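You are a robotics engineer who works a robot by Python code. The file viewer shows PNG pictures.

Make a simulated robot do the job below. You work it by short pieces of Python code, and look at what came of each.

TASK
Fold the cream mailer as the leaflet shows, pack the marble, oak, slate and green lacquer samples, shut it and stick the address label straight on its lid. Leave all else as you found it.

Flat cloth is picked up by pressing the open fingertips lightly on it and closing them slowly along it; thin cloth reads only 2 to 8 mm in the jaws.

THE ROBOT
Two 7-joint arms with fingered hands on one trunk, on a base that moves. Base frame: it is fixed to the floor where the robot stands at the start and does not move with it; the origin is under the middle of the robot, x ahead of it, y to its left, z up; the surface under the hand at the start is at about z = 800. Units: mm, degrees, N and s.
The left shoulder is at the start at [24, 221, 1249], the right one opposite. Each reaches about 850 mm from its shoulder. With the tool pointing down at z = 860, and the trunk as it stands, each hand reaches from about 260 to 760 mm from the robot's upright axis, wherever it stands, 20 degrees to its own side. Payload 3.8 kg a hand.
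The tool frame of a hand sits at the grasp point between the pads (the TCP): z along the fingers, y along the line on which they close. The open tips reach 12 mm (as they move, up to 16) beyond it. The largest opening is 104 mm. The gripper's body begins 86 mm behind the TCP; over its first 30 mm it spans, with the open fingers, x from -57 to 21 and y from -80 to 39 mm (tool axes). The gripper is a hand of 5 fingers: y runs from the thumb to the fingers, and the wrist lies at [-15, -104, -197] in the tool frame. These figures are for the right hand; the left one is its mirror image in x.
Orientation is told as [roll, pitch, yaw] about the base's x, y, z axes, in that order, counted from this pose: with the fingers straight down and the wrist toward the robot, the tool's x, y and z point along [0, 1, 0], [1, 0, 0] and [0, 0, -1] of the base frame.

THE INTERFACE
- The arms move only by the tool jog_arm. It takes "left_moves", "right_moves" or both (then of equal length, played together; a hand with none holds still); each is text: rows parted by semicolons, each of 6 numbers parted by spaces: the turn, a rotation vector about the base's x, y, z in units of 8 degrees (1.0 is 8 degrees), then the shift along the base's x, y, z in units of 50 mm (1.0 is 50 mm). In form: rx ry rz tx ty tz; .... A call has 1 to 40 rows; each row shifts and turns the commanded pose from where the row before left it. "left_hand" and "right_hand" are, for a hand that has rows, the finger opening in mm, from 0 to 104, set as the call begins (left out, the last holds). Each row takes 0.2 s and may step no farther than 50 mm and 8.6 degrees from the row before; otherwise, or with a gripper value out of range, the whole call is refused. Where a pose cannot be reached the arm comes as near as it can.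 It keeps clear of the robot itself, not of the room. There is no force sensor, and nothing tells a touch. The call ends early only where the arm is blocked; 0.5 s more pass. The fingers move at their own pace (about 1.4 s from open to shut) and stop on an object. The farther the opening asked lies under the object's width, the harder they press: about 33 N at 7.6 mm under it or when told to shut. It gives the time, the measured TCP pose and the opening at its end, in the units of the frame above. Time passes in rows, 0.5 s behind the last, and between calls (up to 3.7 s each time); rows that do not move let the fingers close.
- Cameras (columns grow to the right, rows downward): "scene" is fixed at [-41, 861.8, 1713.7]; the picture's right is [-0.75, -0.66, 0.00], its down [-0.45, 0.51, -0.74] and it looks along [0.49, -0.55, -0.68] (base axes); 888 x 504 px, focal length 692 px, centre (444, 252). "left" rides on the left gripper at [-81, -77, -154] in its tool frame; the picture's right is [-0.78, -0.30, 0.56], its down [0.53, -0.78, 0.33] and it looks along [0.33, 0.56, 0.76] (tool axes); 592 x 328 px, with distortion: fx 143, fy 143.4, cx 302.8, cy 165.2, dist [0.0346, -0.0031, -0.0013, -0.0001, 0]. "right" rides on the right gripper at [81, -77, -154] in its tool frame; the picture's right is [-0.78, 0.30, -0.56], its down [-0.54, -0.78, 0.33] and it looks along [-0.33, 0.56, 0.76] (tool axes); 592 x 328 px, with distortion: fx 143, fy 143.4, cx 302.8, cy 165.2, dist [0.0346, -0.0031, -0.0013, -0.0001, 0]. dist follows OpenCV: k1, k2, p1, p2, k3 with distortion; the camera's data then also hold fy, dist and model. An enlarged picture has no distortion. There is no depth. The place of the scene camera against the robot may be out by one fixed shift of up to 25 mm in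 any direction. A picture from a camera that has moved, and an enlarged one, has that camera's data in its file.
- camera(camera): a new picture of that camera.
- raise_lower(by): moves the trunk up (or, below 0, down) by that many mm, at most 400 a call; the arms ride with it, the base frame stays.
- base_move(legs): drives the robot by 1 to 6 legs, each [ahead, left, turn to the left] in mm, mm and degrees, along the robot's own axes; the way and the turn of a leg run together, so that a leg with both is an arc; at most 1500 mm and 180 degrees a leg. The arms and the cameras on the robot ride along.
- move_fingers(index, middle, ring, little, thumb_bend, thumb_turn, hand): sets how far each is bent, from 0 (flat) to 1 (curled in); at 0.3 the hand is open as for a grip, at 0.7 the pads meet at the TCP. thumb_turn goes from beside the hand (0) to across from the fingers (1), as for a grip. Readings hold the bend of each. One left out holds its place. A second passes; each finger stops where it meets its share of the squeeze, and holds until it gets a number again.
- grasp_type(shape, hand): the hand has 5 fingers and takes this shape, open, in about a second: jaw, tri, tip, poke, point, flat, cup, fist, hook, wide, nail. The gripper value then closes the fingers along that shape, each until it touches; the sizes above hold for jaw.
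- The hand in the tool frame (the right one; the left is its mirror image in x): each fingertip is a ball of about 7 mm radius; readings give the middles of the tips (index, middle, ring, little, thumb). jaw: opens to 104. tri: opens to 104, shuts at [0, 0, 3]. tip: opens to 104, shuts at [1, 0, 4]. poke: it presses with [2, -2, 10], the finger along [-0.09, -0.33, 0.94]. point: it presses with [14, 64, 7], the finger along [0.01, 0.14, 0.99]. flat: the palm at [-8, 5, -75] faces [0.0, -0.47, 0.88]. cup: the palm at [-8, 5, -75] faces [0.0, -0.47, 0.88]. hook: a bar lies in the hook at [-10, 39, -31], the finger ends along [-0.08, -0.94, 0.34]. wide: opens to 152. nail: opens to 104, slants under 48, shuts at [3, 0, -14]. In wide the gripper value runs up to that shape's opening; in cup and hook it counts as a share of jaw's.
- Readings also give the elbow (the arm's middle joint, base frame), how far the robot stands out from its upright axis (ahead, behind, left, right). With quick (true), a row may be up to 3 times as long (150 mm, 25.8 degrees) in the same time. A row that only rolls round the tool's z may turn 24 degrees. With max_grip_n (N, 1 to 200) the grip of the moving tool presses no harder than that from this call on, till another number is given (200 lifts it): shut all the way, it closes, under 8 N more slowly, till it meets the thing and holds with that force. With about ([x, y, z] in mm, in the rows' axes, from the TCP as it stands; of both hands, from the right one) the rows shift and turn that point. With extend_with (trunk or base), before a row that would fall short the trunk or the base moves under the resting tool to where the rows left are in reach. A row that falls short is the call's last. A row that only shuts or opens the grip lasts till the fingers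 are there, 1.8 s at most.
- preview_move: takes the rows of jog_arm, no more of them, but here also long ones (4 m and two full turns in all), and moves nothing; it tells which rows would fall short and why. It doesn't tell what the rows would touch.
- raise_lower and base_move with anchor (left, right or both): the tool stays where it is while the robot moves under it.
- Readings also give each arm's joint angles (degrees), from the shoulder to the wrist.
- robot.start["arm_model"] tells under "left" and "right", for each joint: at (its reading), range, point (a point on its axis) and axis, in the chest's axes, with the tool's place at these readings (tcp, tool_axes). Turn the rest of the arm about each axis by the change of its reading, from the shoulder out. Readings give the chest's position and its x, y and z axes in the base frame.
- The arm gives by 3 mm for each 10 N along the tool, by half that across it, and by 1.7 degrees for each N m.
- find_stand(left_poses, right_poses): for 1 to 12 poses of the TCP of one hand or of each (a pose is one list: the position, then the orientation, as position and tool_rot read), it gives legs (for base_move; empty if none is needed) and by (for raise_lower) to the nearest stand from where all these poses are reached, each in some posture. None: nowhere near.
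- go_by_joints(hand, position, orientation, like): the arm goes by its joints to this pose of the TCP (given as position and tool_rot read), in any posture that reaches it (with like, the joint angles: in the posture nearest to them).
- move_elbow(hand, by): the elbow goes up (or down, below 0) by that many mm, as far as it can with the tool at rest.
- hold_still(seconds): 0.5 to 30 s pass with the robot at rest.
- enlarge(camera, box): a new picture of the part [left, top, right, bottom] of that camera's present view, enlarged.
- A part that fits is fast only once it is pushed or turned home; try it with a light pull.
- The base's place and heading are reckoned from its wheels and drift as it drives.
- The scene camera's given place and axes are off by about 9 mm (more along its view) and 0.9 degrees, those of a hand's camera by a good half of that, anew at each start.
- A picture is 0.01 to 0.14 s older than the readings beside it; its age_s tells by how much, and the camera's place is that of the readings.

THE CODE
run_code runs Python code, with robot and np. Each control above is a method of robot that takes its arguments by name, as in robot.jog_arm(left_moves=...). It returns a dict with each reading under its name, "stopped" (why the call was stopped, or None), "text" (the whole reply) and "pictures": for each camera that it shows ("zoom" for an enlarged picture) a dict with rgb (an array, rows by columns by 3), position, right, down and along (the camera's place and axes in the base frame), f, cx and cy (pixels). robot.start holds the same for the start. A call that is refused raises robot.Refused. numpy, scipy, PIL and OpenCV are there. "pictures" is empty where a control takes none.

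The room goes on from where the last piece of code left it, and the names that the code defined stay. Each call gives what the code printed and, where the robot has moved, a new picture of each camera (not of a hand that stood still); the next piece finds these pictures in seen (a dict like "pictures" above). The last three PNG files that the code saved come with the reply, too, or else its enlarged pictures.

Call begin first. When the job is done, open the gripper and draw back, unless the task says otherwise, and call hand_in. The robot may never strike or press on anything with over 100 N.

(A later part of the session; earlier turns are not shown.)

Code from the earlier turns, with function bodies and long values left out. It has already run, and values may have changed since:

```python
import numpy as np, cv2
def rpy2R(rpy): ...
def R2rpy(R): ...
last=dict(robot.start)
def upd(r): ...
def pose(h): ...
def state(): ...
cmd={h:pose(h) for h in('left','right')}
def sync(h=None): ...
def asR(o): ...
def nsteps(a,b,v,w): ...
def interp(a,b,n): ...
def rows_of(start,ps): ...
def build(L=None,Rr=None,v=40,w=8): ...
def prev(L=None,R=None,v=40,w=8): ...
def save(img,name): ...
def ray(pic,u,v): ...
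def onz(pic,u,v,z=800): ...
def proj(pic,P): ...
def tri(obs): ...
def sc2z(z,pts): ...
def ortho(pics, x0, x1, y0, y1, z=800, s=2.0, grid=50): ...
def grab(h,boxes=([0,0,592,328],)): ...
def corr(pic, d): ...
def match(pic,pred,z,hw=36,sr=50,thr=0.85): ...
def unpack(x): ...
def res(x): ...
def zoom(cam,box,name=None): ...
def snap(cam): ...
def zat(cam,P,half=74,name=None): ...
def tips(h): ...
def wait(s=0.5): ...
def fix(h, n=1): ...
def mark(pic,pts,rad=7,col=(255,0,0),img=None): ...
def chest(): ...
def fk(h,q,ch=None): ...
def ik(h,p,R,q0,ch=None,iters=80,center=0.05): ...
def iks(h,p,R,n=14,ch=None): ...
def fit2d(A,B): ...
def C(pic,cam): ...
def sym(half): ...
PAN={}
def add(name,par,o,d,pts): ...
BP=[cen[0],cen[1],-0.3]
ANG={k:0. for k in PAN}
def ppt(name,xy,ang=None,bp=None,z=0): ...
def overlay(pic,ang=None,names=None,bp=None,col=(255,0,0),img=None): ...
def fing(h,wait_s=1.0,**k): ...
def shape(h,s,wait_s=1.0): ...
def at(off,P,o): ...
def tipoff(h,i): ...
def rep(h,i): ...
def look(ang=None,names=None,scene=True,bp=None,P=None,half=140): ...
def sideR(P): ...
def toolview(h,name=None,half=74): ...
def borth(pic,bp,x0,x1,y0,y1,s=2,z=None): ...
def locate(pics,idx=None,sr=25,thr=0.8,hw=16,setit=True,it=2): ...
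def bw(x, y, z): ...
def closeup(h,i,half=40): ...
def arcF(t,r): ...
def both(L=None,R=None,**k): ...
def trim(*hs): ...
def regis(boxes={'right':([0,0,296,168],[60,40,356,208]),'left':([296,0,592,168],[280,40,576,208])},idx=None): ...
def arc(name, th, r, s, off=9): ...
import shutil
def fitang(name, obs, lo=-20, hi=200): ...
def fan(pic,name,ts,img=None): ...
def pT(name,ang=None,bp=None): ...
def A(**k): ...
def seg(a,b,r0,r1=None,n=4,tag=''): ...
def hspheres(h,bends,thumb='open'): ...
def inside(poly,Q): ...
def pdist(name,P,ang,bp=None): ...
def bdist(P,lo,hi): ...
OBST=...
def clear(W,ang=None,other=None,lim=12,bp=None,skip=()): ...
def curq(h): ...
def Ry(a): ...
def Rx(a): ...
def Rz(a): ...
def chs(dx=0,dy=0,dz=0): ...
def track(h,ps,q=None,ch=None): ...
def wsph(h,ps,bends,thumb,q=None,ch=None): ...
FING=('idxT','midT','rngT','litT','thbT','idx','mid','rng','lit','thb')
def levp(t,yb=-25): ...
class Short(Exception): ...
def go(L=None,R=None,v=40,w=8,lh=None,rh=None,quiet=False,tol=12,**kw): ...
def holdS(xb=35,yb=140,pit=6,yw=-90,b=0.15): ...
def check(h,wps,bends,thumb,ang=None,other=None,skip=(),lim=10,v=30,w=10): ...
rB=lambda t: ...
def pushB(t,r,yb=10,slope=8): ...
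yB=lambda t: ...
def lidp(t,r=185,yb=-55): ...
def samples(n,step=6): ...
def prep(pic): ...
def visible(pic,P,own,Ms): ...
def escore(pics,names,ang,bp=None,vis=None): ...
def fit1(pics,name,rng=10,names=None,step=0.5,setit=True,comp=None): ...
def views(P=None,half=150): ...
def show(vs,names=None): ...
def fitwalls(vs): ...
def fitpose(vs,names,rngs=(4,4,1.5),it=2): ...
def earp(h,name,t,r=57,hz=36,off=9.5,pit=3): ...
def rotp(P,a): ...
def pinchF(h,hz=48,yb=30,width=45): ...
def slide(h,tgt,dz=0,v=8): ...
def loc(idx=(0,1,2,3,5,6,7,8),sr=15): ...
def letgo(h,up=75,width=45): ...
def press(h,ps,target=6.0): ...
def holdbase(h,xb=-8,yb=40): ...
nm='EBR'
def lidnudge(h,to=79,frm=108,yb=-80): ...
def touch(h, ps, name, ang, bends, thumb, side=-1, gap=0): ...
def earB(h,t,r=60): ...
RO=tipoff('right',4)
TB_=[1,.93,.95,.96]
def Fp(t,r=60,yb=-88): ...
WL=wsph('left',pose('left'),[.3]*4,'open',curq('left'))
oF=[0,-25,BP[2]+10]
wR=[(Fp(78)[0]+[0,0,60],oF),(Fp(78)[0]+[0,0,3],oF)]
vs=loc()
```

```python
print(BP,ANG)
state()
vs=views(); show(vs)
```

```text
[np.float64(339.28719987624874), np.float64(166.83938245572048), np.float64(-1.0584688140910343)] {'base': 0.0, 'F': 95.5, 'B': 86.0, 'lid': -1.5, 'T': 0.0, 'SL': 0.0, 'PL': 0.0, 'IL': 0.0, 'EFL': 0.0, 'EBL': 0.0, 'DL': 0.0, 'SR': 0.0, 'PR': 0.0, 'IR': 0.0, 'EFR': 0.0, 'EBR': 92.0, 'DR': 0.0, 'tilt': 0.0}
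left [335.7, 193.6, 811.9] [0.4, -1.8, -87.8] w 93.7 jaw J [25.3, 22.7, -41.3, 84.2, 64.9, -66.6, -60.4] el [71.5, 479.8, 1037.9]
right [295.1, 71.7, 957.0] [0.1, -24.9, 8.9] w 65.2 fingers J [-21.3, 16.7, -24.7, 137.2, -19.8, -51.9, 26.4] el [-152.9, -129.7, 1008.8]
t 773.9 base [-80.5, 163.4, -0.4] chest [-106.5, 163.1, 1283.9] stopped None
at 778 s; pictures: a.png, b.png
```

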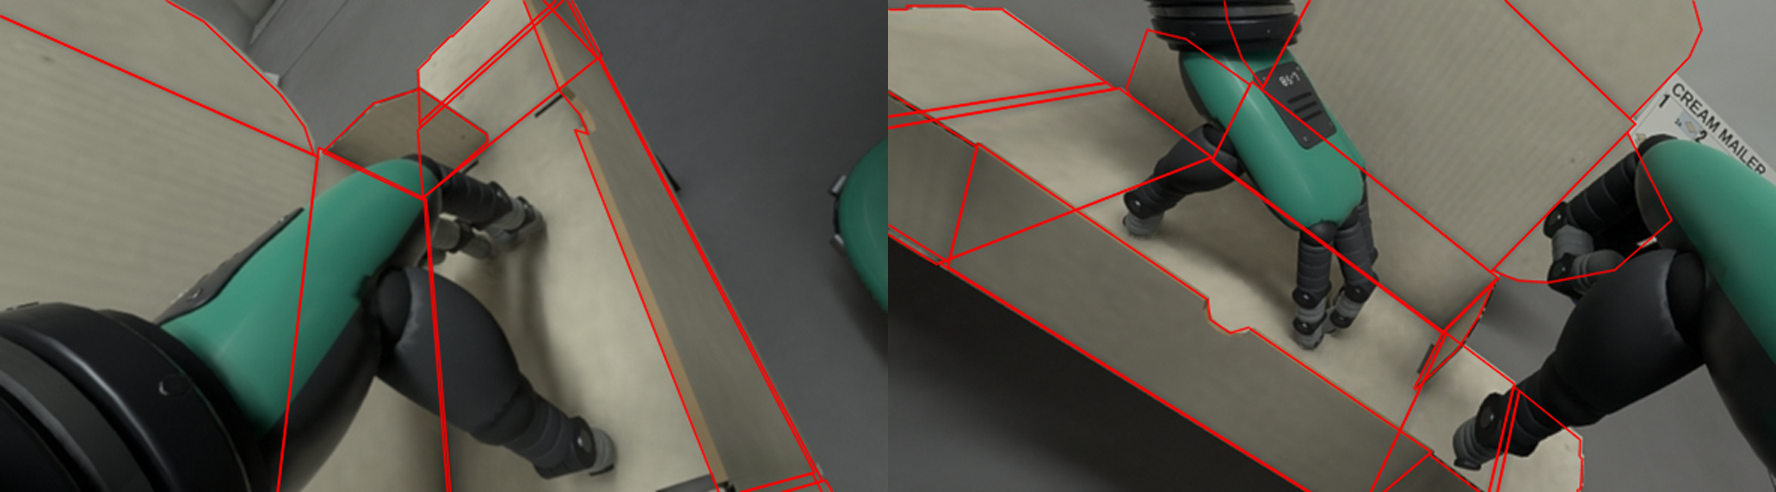

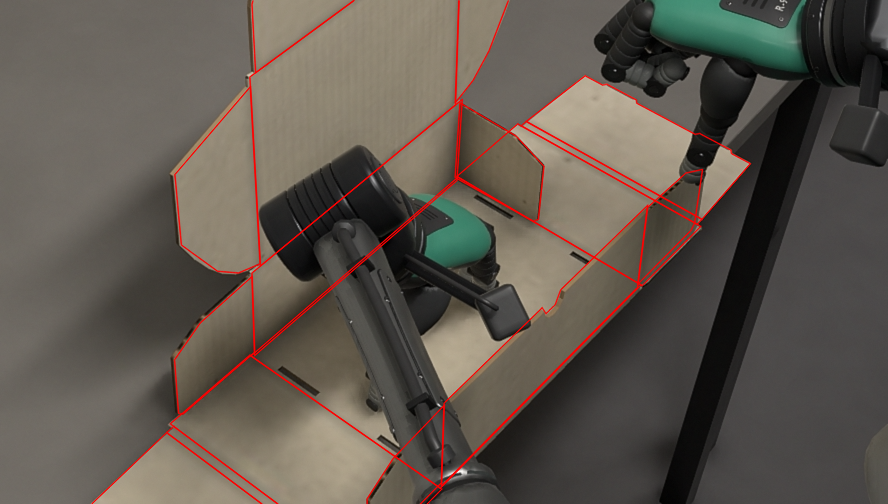

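```python
for k,v in PAN.items(): print(k,v)
print(RO,TB_,FING.keys() if hasattr(FING,'keys') else type(FING), OBST)
print(Fp(95.5), arc('F',95.5,60,0), ppt('F',(-76-60,0)))
print(tips('right'),tips('left'))
print(last.keys())
```

```text
base (None, None, None, [(-76.0, -112.5), (76.0, -112.5), (76.0, 112.5), (-76.0, 112.5)])
F ('base', array([-76.,   0.]), array([-1.,  0.]), [(np.float64(-76.0), np.float64(110.0)), (np.float64(-150.0), np.float64(110.0)), (np.float64(-150.0), np.float64(10.0)), (np.float64(-141.0), np.float64(5.0)), (np.float64(-141.0), np.float64(-5.0)), (np.float64(-150.0), np.float64(-10.0)), (np.float64(-150.0), np.float64(-110.0)), (np.float64(-76.0), np.float64(-110.0))])
B ('base', array([76.,  0.]), array([1., 0.]), [(np.float64(76.0), np.float64(110.0)), (np.float64(151.0), np.float64(110.0)), (np.float64(151.0), np.float64(-110.0)), (np.float64(76.0), np.float64(-110.0))])
lid ('B', array([151.,   0.]), array([1., 0.]), [(np.float64(151.0), np.float64(102.0)), (np.float64(300.0), np.float64(102.0)), (np.float64(300.0), np.float64(-102.0)), (np.float64(151.0), np.float64(-102.0))])
T ('lid', array([300.,   0.]), array([1., 0.]), [(np.float64(300.0), np.float64(97.0)), (np.float64(348.0), np.float64(97.0)), (np.float64(362.0), np.float64(91.0)), (np.float64(369.0), np.float64(76.0)), (np.float64(369.0), np.float64(-76.0)), (np.float64(362.0), np.float64(-91.0)), (np.float64(348.0), np.float64(-97.0)), (np.float64(300.0), np.float64(-97.0))])
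SL ('base', array([  0. , 112.5]), array([0., 1.]), [(np.float64(77.0), np.float64(112.5)), (np.float64(77.0), np.float64(188.0)), (np.float64(-77.0), np.float64(188.0)), (np.float64(-77.0), np.float64(112.5))])
PL ('SL', array([  0., 188.]), array([0., 1.]), [(np.float64(74.0), np.float64(188.0)), (np.float64(74.0), np.float64(194.5)), (np.float64(-74.0), np.float64(194.5)), (np.float64(-74.0), np.float64(188.0))])
IL ('PL', array([  0. , 194.5]), array([0., 1.]), [(np.float64(74.0), np.float64(194.5)), (np.float64(70.5), np.float64(267.5)), (np.float64(55.0), np.float64(267.5)), (np.float64(53.0), np.float64(270.5)), (np.float64(27.0), np.float64(270.5)), (np.float64(25.0), np.float64(267.5)), (np.float64(-25.0), np.float64(267.5)), (np.float64(-27.0), np.float64(270.5)), (np.float64(-53.0), np.float64(270.5)), (np.float64(-55.0), np.float64(267.5)), (np.float64(-70.5), np.float64(267.5)), (np.float64(-74.0), np.float64(194.5))])
EFL ('F', array([-76., 110.]), array([0., 1.]), [(np.float64(-79.0), np.float64(110.0)), (np.float64(-79.0), np.float64(178.0)), (np.float64(-83.0), np.float64(182.0)), (np.float64(-132.0), np.float64(182.0)), (np.float64(-145.0), np.float64(158.0)), (np.float64(-148.0), np.float64(110.0))])
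EBL ('B', array([ 76., 110.]), array([0., 1.]), [(np.float64(79.0), np.float64(110.0)), (np.float64(79.0), np.float64(178.0)), (np.float64(83.0), np.float64(182.0)), (np.float64(132.0), np.float64(182.0)), (np.float64(145.0), np.float64(158.0)), (np.float64(148.0), np.float64(110.0))])
DL ('lid', array([151., 102.]), array([0., 1.]), [(np.float64(153.0), np.float64(102.0)), (np.float64(160.0), np.float64(122.0)), (np.float64(175.0), np.float64(140.0)), (np.float64(217.0), np.float64(168.0)), (np.float64(271.0), np.float64(168.0)), (np.float64(293.0), np.float64(102.0))])
SR ('base', array([   0. , -112.5]), array([ 0., -1.]), [(np.float64(77.0), np.float64(-112.5)), (np.float64(77.0), np.float64(-188.0)), (np.float64(-77.0), np.float64(-188.0)), (np.float64(-77.0), np.float64(-112.5))])
PR ('SR', array([   0., -188.]), array([ 0., -1.]), [(np.float64(74.0), np.float64(-188.0)), (np.float64(74.0), np.float64(-194.5)), (np.float64(-74.0), np.float64(-194.5)), (np.float64(-74.0), np.float64(-188.0))])
IR ('PR', array([   0. , -194.5]), array([ 0., -1.]), [(np.float64(74.0), np.float64(-194.5)), (np.float64(70.5), np.float64(-267.5)), (np.float64(55.0), np.float64(-267.5)), (np.float64(53.0), np.float64(-270.5)), (np.float64(27.0), np.float64(-270.5)), (np.float64(25.0), np.float64(-267.5)), (np.float64(-25.0), np.float64(-267.5)), (np.float64(-27.0), np.float64(-270.5)), (np.float64(-53.0), np.float64(-270.5)), (np.float64(-55.0), np.float64(-267.5)), (np.float64(-70.5), np.float64(-267.5)), (np.float64(-74.0), np.float64(-194.5))])
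EFR ('F', array([ -76., -110.]), array([ 0., -1.]), [(np.float64(-79.0), np.float64(-110.0)), (np.float64(-79.0), np.float64(-178.0)), (np.float64(-83.0), np.float64(-182.0)), (np.float64(-132.0), np.float64(-182.0)), (np.float64(-145.0), np.float64(-158.0)), (np.float64(-148.0), np.float64(-110.0))])
EBR ('B', array([  76., -110.]), array([ 0., -1.]), [(np.float64(79.0), np.float64(-110.0)), (np.float64(79.0), np.float64(-178.0)), (np.float64(83.0), np.float64(-182.0)), (np.float64(132.0), np.float64(-182.0)), (np.float64(145.0), np.float64(-158.0)), (np.float64(148.0), np.float64(-110.0))])
DR ('lid', array([ 151., -102.]), array([ 0., -1.]), [(np.float64(153.0), np.float64(-102.0)), (np.float64(160.0), np.float64(-122.0)), (np.float64(175.0), np.float64(-140.0)), (np.float64(217.0), np.float64(-168.0)), (np.float64(271.0), np.float64(-168.0)), (np.float64(293.0), np.float64(-102.0))])
[  0.1 -59.2   0.6] [1, 0.93, 0.95, 0.96] <class 'tuple'> {'table': ([286, -2000, 700], [930, 2000, 800.5]), 'disp': ([597, 385, 800], [745, 500, 876]), 'leaflet': ([708, -460, 800], [900, -30, 1090]), 'wall': ([918, -2000, 700], [1000, 2000, 2000]), 'blue': ([570, -165, 800], [682, -62, 812]), 'terra': ([445, 520, 800], [542, 632, 812])}
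(array([310.8,  88.4, 888. ]), array([[-0.2,  0.9,  0.4],
       [ 1. ,  0.1,  0.1],
       [ 0. ,  0.4, -0.9]])) [261.1 168.3 862.3] [[270.  168.1 861.4]]
[[ 264.5   72.6 1007. ]
 [ 273.9   59.   997.6]
 [ 270.5   41.4 1004. ]
 [ 267.    30.  1009.6]
 [ 242.1   63.3  930.2]] [[331.9 136.2 810.9]
 [348.2 135.2 809.6]
 [365.8 135.2 813. ]
 [381.6 139.9 833.4]
 [333.4 253.1 809.3]]
dict_keys(['stopped', 'text', 'time_s', 'left_position', 'left_tool_rot', 'left_grip_width', 'left_shape', 'left_bend', 'left_fingertips', 'left_joint angles', 'left_elbow', 'right_position', 'right_tool_rot', 'right_grip_width', 'right_shape', 'right_bend', 'right_fingertips', 'right_joint angles', 'right_elbow', 'trunk travel left (down, up)', 'robot x, y, heading', 'stands out', 'chest position', 'chest axes', 'pictures', 'arm_model', "right joints allow a turn about the tool's z of", "left joints allow a turn about the tool's z of", 'right hand out of reach, approached as far as the arm can'])
at 778 s; pictures: none, as the robot has not moved
```

```python
WL=wsph('left',pose('left'),[.3,.3,.3,.3],'open',curq('left'))
print(oF if not isinstance(oF,np.ndarray) else R2rpy(oF))
fN=lambda t,r=62,yb=-90: at(RO,arc('F',t,r,yb,-9.5),[0,-25,BP[2]+10])
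w=[(fN(108)[0]+[0,0,55],fN(108)[1]),fN(108),fN(95),fN(86),fN(78)]
check('right',w,TB_,'open',other=WL)
prev(R=w)
```

```text
[0, -25, np.float64(8.821296718687591)]
   3 / 7 [343.5  85.9 883.1] F:thb 9
   4 / 7 [330.3  86.2 888.2] F:thb -1
   5 / 7 [320.6  86.3 889.9] F:thbT -8
   6 / 7 [311.8  86.5 890.2] F:thbT -1
every row is in reach
right fingertips at the last pose, as now bent (base frame): [[280.0, 89.0, 940.0], [289.0, 76.0, 930.0], [285.0, 59.0, 936.0], [282.0, 48.0, 942.0], [258.0, 80.0, 862.0]]
at 780 s; pictures: scene
```

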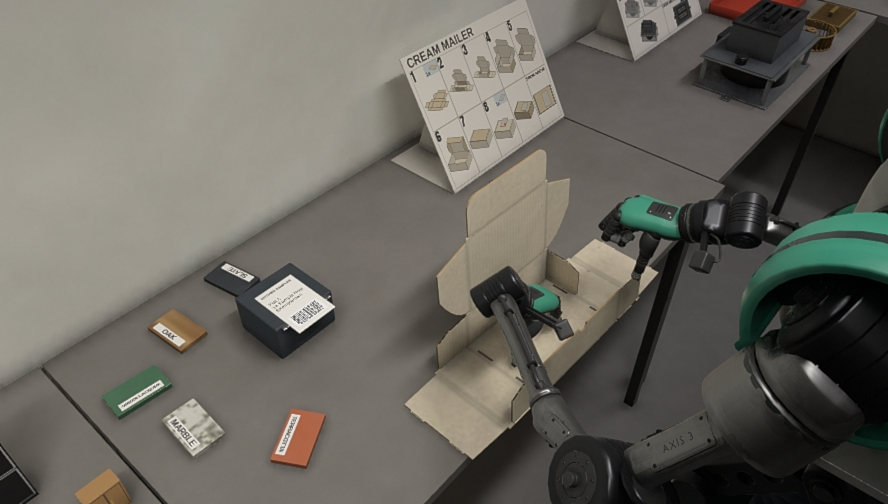

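```python
both(R=w[:2],v=25); trim('right')
both(R=[fN(95),fN(86),fN(79)],v=8); rep('right',4)
both(R=[fN(100)],v=10); both(R=[(fN(100)[0]+[0,0,50],None)],v=25)
vs=views(); print(fit1(vs,'F',12,['F'])); show(vs)
```

```text
right tip [258.7  78.7 865. ] tcp err [-1.7  0.6  1.7] rot [-0.1, -25.1, 8.8] off [-0.3, -59.6, 1.8] [1.0, 0.93, 0.95, 0.96, 0.33, 0.99]
(84.5, 5.9)
at 789 s; pictures: scene, right, a.png, b.png
```

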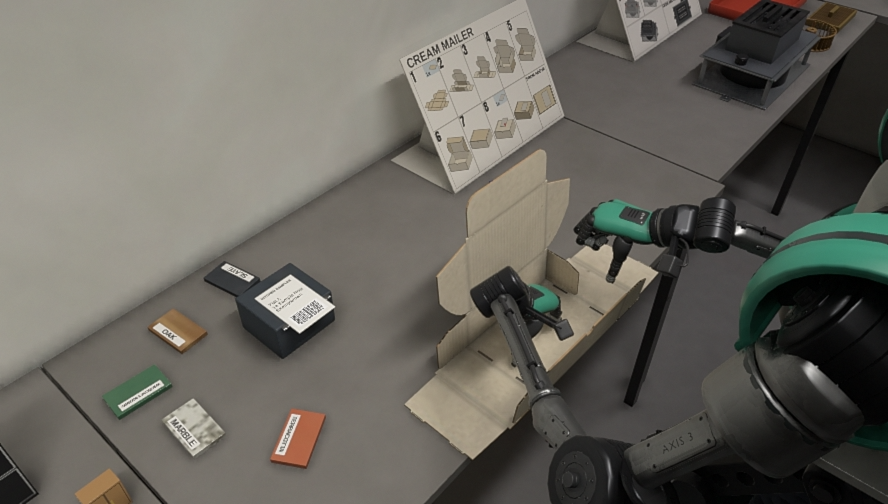

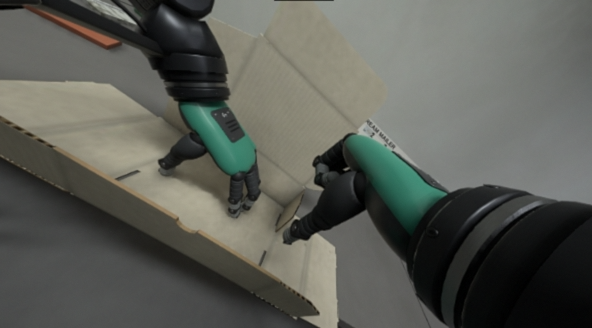

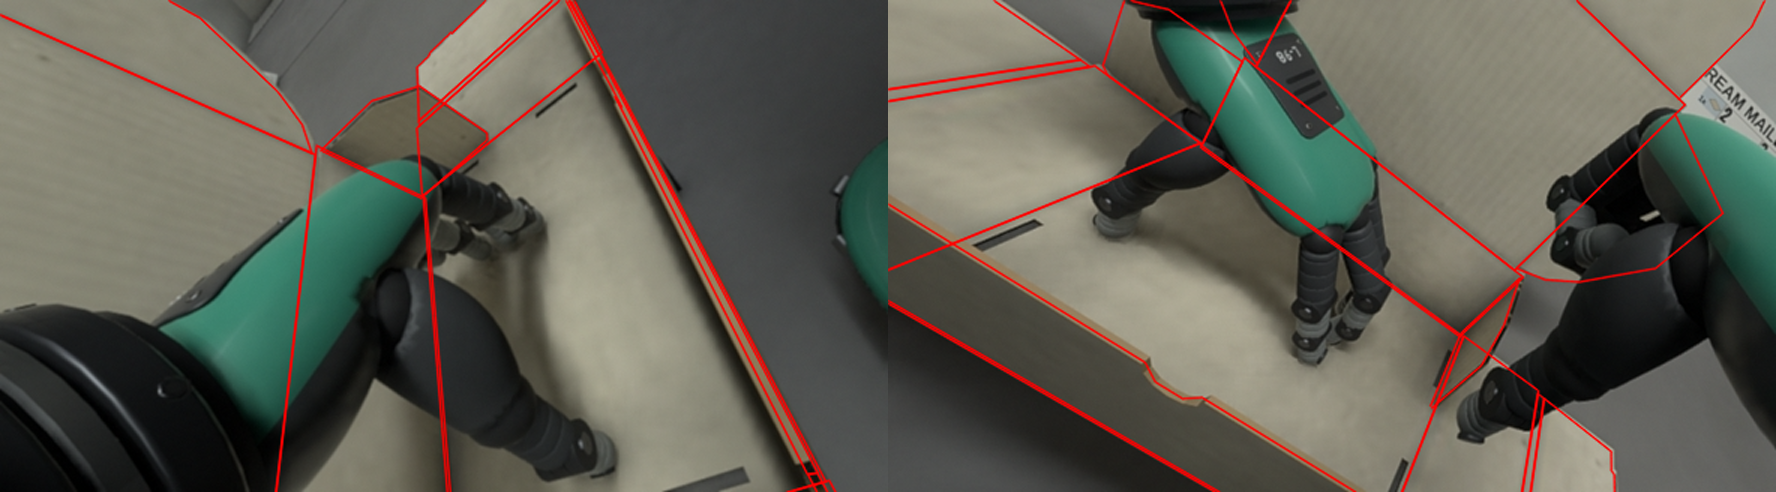

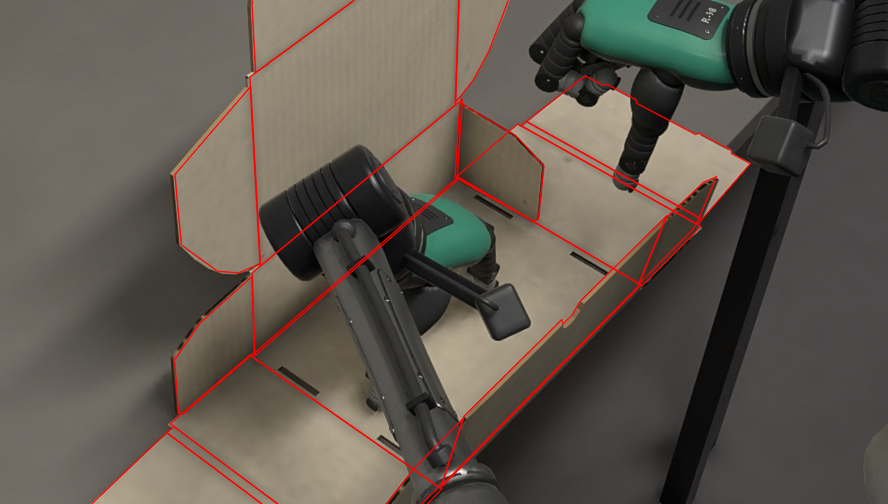

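```python
ANG['F']=85.
def earF(h,t,r=60,hz=17):
    s=1 if h=='right' else -1;nm='EFR' if s>0 else 'EFL'
    yaw=np.interp(t,[0,90,125],[20,62,75]); pit=np.interp(t,[0,90],[-45,-42])
    off=np.array(RO)*[s,1,1]
    return at(off,arc(nm,t,r,-hz,9.5),[0,pit,s*yaw+BP[2]])
ts=[-12,0,20,40,60,80,100,115,125]
p0=earF('right',-12)
w=[(p0[0]+[-10,0,90],p0[1]),(p0[0]+[-5,0,30],p0[1])]+[earF('right',t) for t in ts]
for t in ts:
    ps=earF('right',t); print(t,ps[0],clear(wsph('right',ps,TB_,'open'),A(EFR=max(t,0)),WL,lim=10))
check('right',w,TB_,'open',other=WL,lim=-30)
prev(R=w)
```

```text
-12 [277.3  15.1 859.2] EFR:idx 5
0 [289.4  11.8 860.3] SR:thbT 8, EFR:thbT -2
20 [308.1  18.6 861.6] SR:thbT 8, EFR:thbT -2
40 [324.4  32.1 862.8] SR:thbT 10, EFR:thbT -2
60 [336.   51.3 863.7] EFR:thbT -2
80 [341.   74.4 864.1] EFR:thbT -1
100 [338.9  98.6 864.1] EFR:thbT -1
115 [332.7 115.9 863.8] EFR:thbT -1, ARM idx-idx 29
125 [326.3 126.6 863.5] EFR:thbT -1, ARM idx-idx 20
every row is in reach
right fingertips at the last pose, as now bent (base frame): [[307.0, 87.0, 903.0], [322.0, 91.0, 896.0], [336.0, 79.0, 900.0], [345.0, 70.0, 904.0], [312.0, 86.0, 823.0]]
at 791 s; pictures: scene
```

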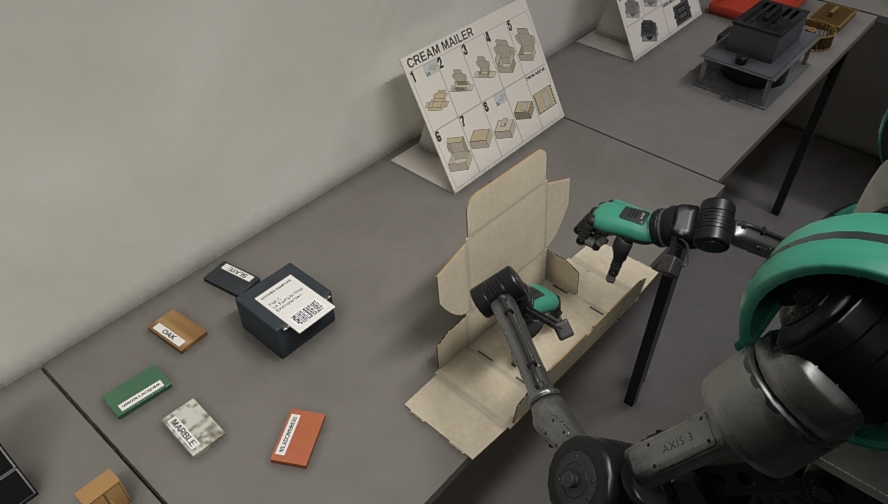

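```python
check('right',w[:3],TB_,'open',other=WL,lim=8)
both(R=w[:3],v=30); trim('right')
both(R=[earF('right',t) for t in [0,15,30,45]],v=8,w=4); rep('right',4)
ANG['EFR']=45
vs=views(); print(fit1(vs,'F',12,['F']),fit1(vs,'EFR',12)); show(vs)
```

```text
8 / 9 [277.3  15.1 859.2] EFR:idx 5
right tip [294.3   7.1 817.4] tcp err [-0.5 -0.9 -3. ] rot [-0.1, -43.3, 40.1] off [-0.5, -61.0, 1.2] [1.0, 0.93, 0.95, 0.96, 0.33, 0.99]
(90.0, 2.8) (44.0, 1.5)
at 800 s; pictures: scene, right, a.png, b.png
```

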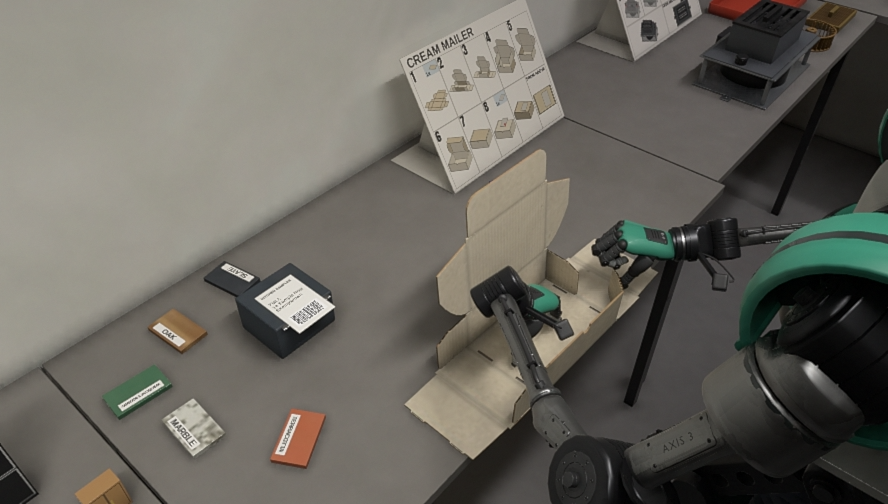

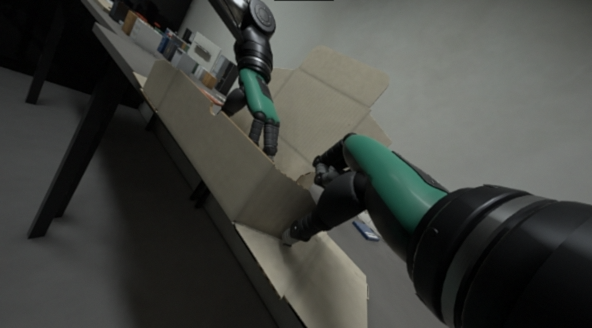

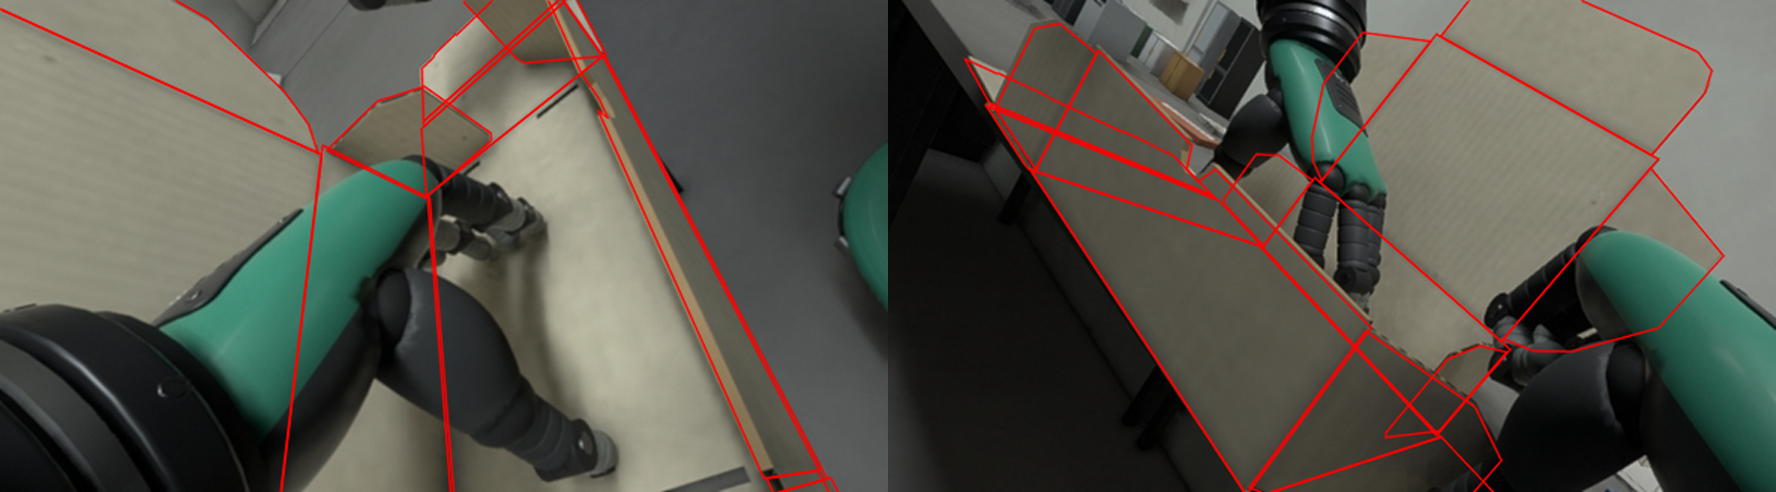

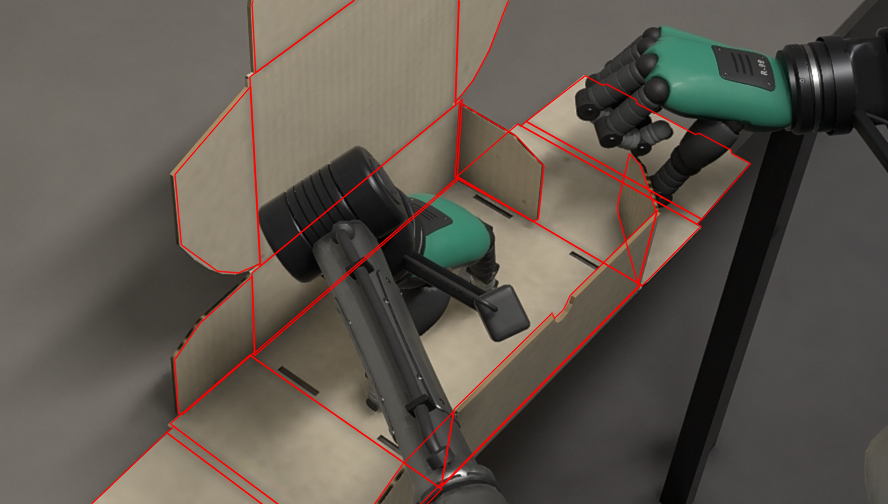

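```python
ANG['F']=88
both(R=[earF('right',t) for t in [60,75,90,105,115,123]],v=8,w=4); rep('right',4)
ANG['EFR']=123
vs=views(); print(fit1(vs,'F',12,['F']),fit1(vs,'EFR',12)); show(vs)
```

```text
right tip [316.9  80.3 816.4] tcp err [ 0.6 -1.2 -2.9] rot [0.1, -41.7, 73.1] off [-0.5, -61.0, 1.2] [1.0, 0.93, 0.95, 0.96, 0.33, 0.99]
(90.0, 3.6) (123.0, 1.5)
at 807 s; pictures: scene, right, a.png, b.png
```

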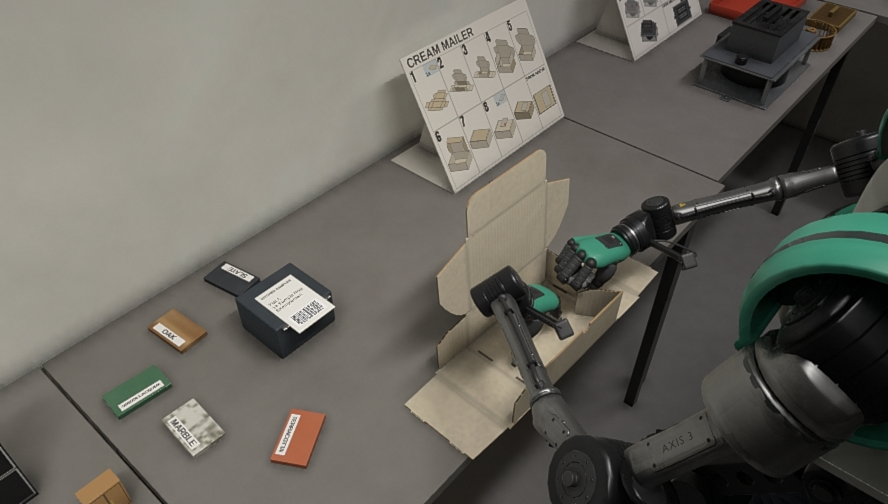

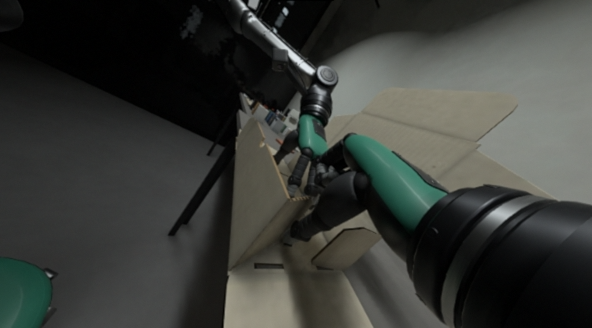

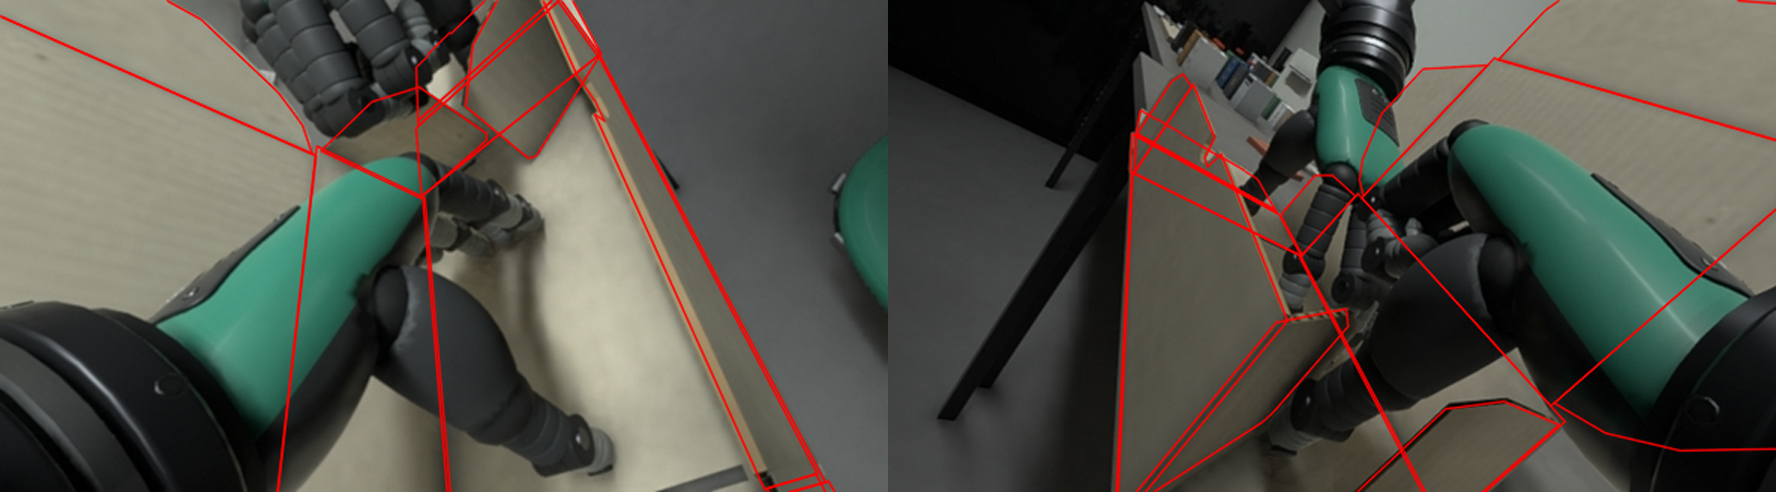

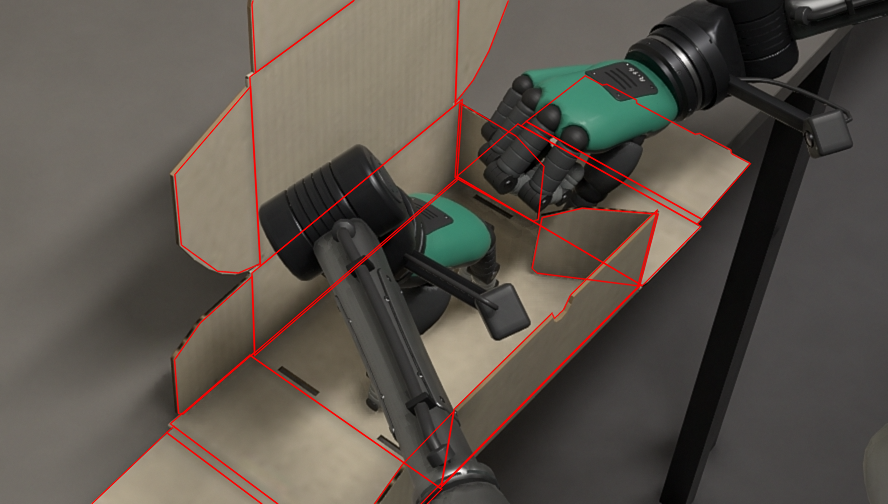

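```python
both(R=[earF('right',t) for t in [110,95,80,68]],v=10,w=5)
ANG['EFR']=93
vs=views(); print(fit1(vs,'F',12,['F']),fit1(vs,'EFR',12),fit1(vs,'EBR',8)); show(vs)
```

```text
(90.5, 2.1) (90.5, 1.4) (93.5, 1.4)
at 812 s; pictures: scene, right, a.png, b.png
```

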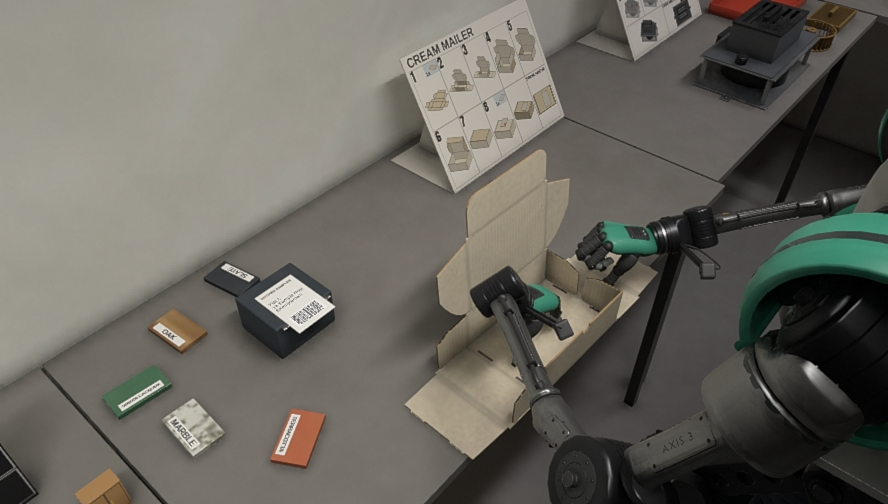

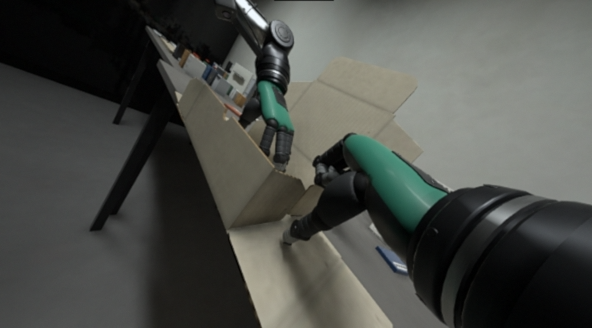

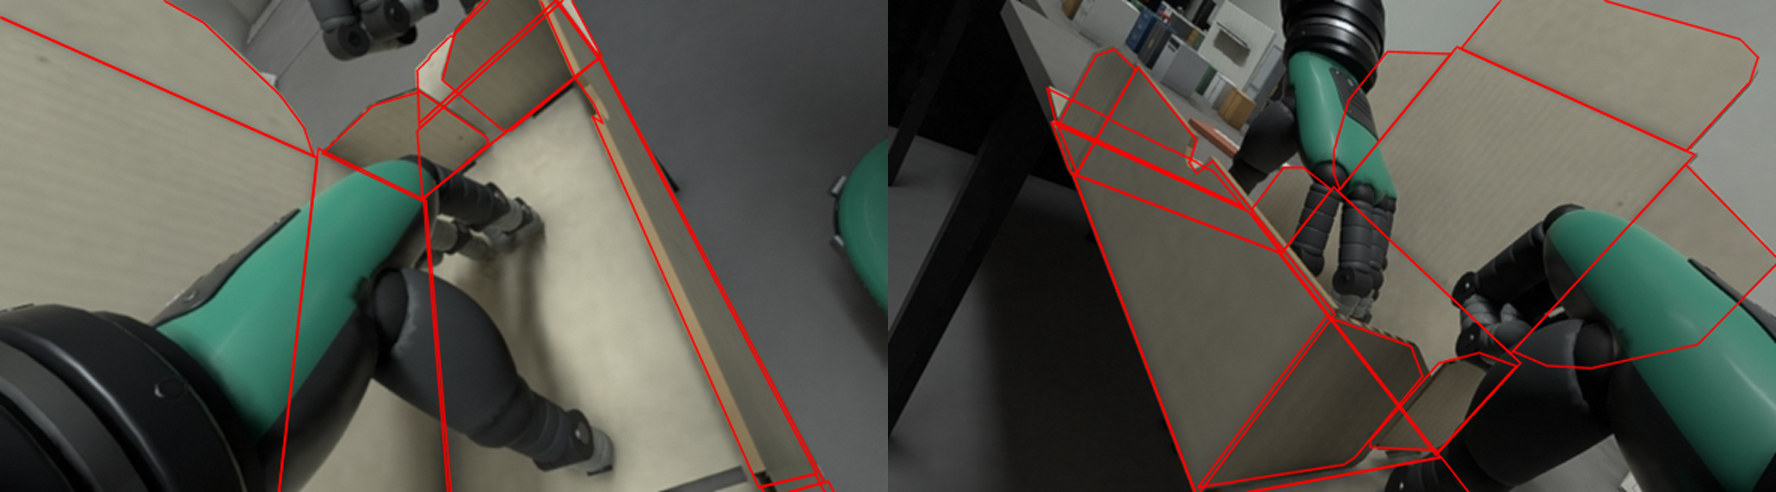

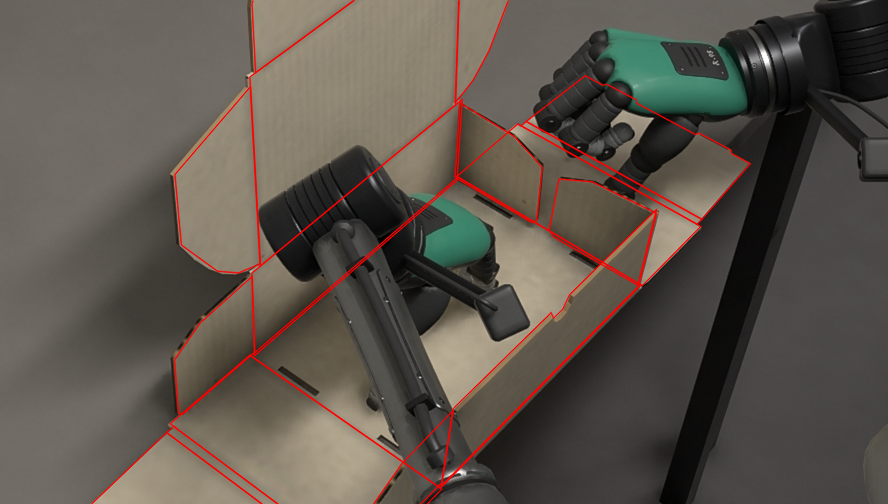

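```python
ANG['EBR']=93
p,R=cmd['right']
wr=[(p+[-5,-25,10],None),(p+[-10,-45,90],None),(bw(-15,-190,960),rpy2R([0,-10,70]))]
check('right',wr,TB_,'open',other=WL)
both(R=wr,v=30)
shape('right','jaw',0.5)
p,R=cmd['left']
wl=[(p+[0,0,25],None),(p+[-5,0,125],None),(bw(-30,200,960),rpy2R([0,-10,-70]))]
check('left',wl,[.3]*4,'open',lim=10)
state()
```

```text
left [335.4, 192.3, 811.9] [0.5, -1.9, -87.8] w 94.6 jaw J [25.4, 22.7, -41.4, 84.2, 64.8, -66.7, -60.3] el [66.8, 477.9, 1038.0]
right [320.3, -24.6, 957.4] [0.0, -10.0, 69.9] w 97.3 jaw J [53.6, 73.9, -72.7, 111.8, -69.7, 39.8, 126.8] el [23.7, -328.9, 1222.7]
t 818.0 base [-80.5, 163.4, -0.4] chest [-107.0, 162.4, 1283.7] stopped None
at 818 s; pictures: scene, right
```

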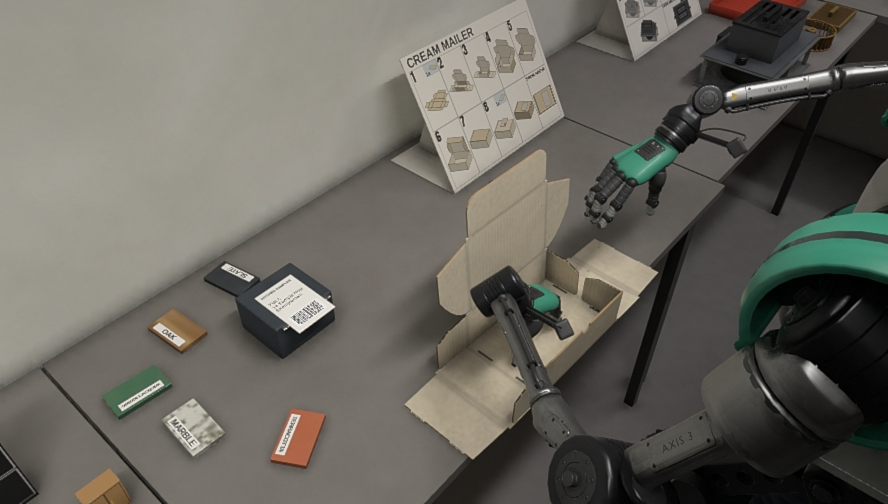

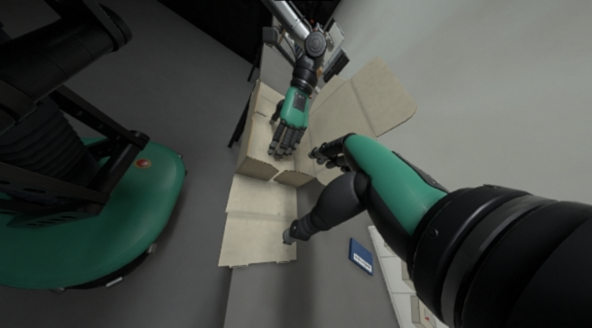

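```python
both(L=wl[:1],v=10); both(L=wl[1:],v=30)
hp=holdbase('right',-10,22)
w=[(hp[0]+[-5,0,130],hp[1]),(hp[0]+[0,0,12],hp[1])]
for q,e,m in track('right',build(None,w,30,10)['right'])[::2]: print(q,round(e),round(m))
prev(R=w)
```

```text
[ 56.   69.3 -74.3 111.8 -74.9  41.6 131.3] 0 32
[ 59.7  59.  -77.1 109.5 -82.4  45.6 137.1] 0 34
[ 62.2  47.7 -79.  104.9 -87.   50.1 140. ] 0 32
[ 60.2  40.5 -80.2  98.5 -89.5  50.5 137.6] 0 34
[ 54.   36.8 -79.9  90.6 -90.7  47.4 130.9] 0 41
every row is in reach
right fingertips at the last pose, as now bent (base frame): [[323.0, 202.0, 823.0], [341.0, 202.0, 822.0], [358.0, 203.0, 825.0], [372.0, 197.0, 844.0], [327.0, 84.0, 819.0]]
at 825 s; pictures: scene, left
```

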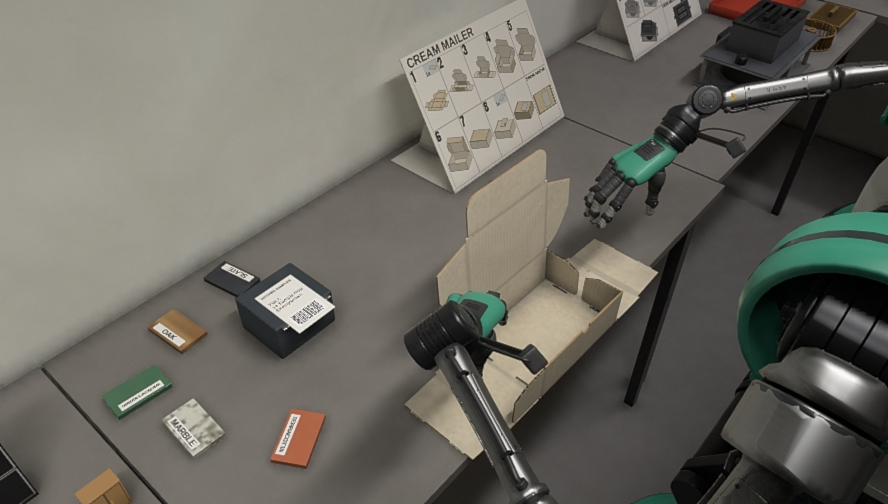

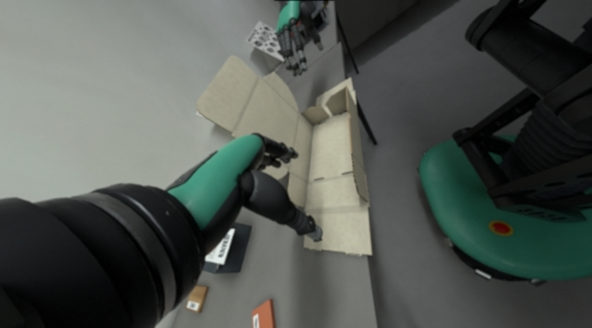

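```python
vs=views(); fitpose(vs,['SL','IL','SR','IR','PL','PR']); print(fit1(vs,'F',8,['F','EFL']),fit1(vs,'B',8,['EBL']),fit1(vs,'lid',8,['DL','DR','T']),fit1(vs,'EFR',8),fit1(vs,'EBR',8)); show(vs)
WL=wsph('left',pose('left'),[.3]*4,'open',curq('left'))
hp=holdbase('right',-10,20)
w=[(hp[0]+[-5,-20,140],hp[1]),(hp[0]+[0,0,110],hp[1]),(hp[0]+[0,0,12],hp[1])]
check('right',w,[.3]*4,'open',other=WL,lim=14)
```

```text
pose [339.3 166.1  -1. ]
(90.0, 1.9) (86.5, 1.3) (-3.0, 2.1) (90.5, 1.4) (93.5, 1.5)
   10 / 11 [329.  146.3 825.5] base:thbT 10, table:thbT 12
at 827 s; pictures: a.png, b.png
```

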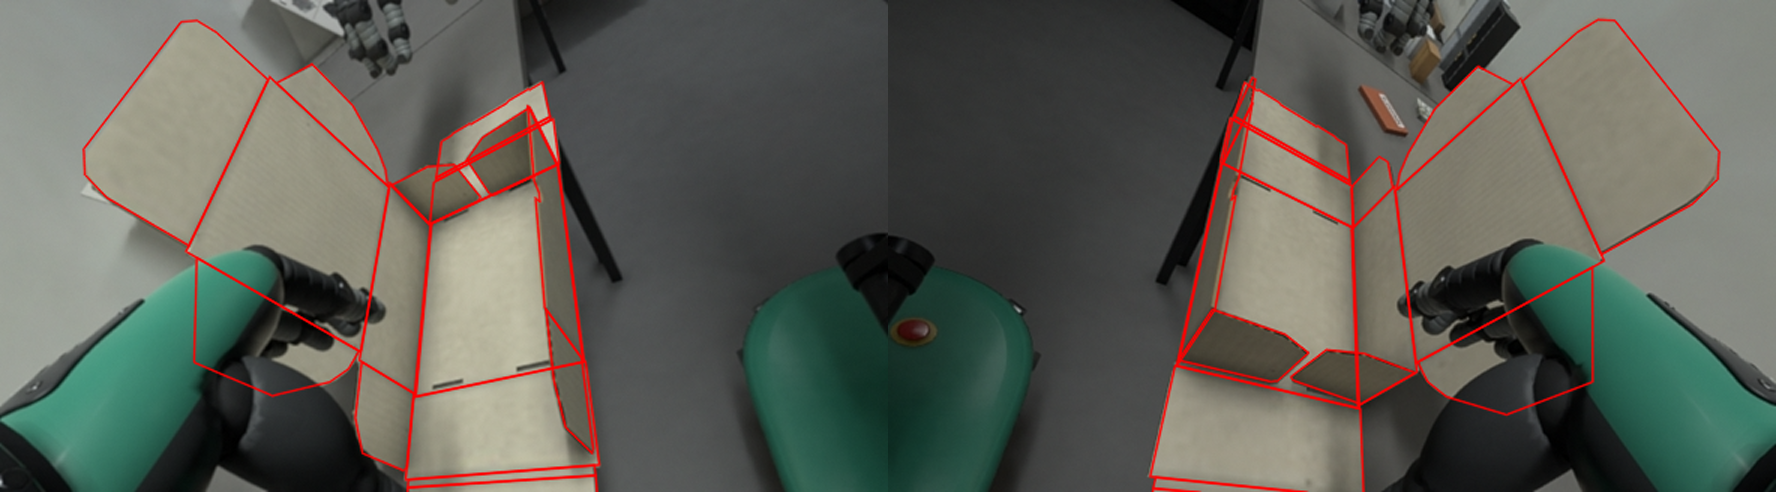

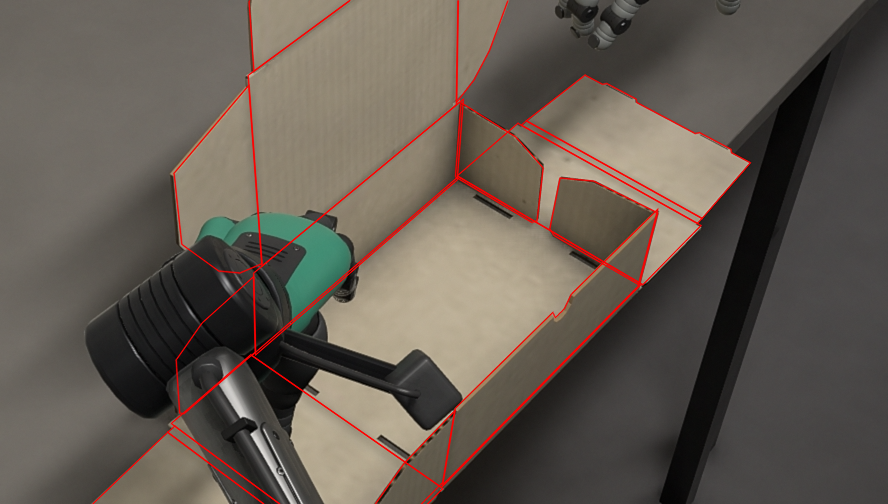

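```python
both(R=w[:2],v=30,rh=104,max_grip_n=18)
press('right',hp,6.5)
shape('left','tip',0.5); fing('left',1.5,index=1.0)
print(tipoff('left',4))
WR=wsph('right',pose('right'),[.3]*4,'open',curq('right'))
ANG['F']=89
p0=earF('left',-12)
wl=[(p0[0]+[-10,0,100],p0[1]),(p0[0]+[-5,0,30],p0[1])]+[earF('left',t) for t in ts]
for t in ts:
    ps=earF('left',t); print(t,ps[0],clear(wsph('left',ps,TB_,'open'),A(EFL=max(t,0)),WR,lim=10))
check('left',wl[:3],TB_,'open',other=WR,lim=8)
prev(L=wl)
```

```text
right press dz -8.100000000000023 [ 1.1 -2.   7.8] [-0.1, -1.8, 88.8] [812.  811.4 814.1 833.  810.4] [0.3, 0.3, 0.3, 0.32, 0.36, 0.97]
left [0.8, 0.93, 0.95, 0.96, 0.33, 0.98] [[-3.0, -13.6, -12.4], [8.9, -3.9, -46.5], [25.2, -7.6, -54.8], [36.2, -7.7, -62.4], [0.3, -59.3, 2.2]]
[  0.3 -59.3   2.2]
-12 [283.8 319.9 860.7] EFL:idx 7
0 [296.1 322.8 860.9] SL:thbT 8, EFL:thbT -2
20 [314.6 315.4 860.8] SL:thbT 7, EFL:thbT -2
40 [330.5 301.3 860.7] SL:thbT 8, EFL:thbT -2, table:thbT 10
60 [341.4 281.6 860.4] SL:thbT 8, EFL:thbT -2
80 [345.6 258.3 860.1] SL:thbT 8, EFL:thbT -1
100 [342.7 234.3 859.9] base:thbT 8, SL:thbT 9, EFL:thbT -1
115 [335.9 217.2 859.9] base:thbT 8, EFL:thbT -1, ARM idx-idx 24
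125 [329.1 206.7 859.8] base:thbT 8, EFL:thbT -1, ARM idx-idx 14
   10 / 11 [283.8 319.9 860.7] EFL:idx 7
every row is in reach
left fingertips at the last pose, as now bent (base frame): [[317.0, 236.0, 868.0], [328.0, 244.0, 893.0], [341.0, 256.0, 896.0], [351.0, 264.0, 901.0], [317.0, 250.0, 819.0]]
at 844 s; pictures: scene, right, left
```

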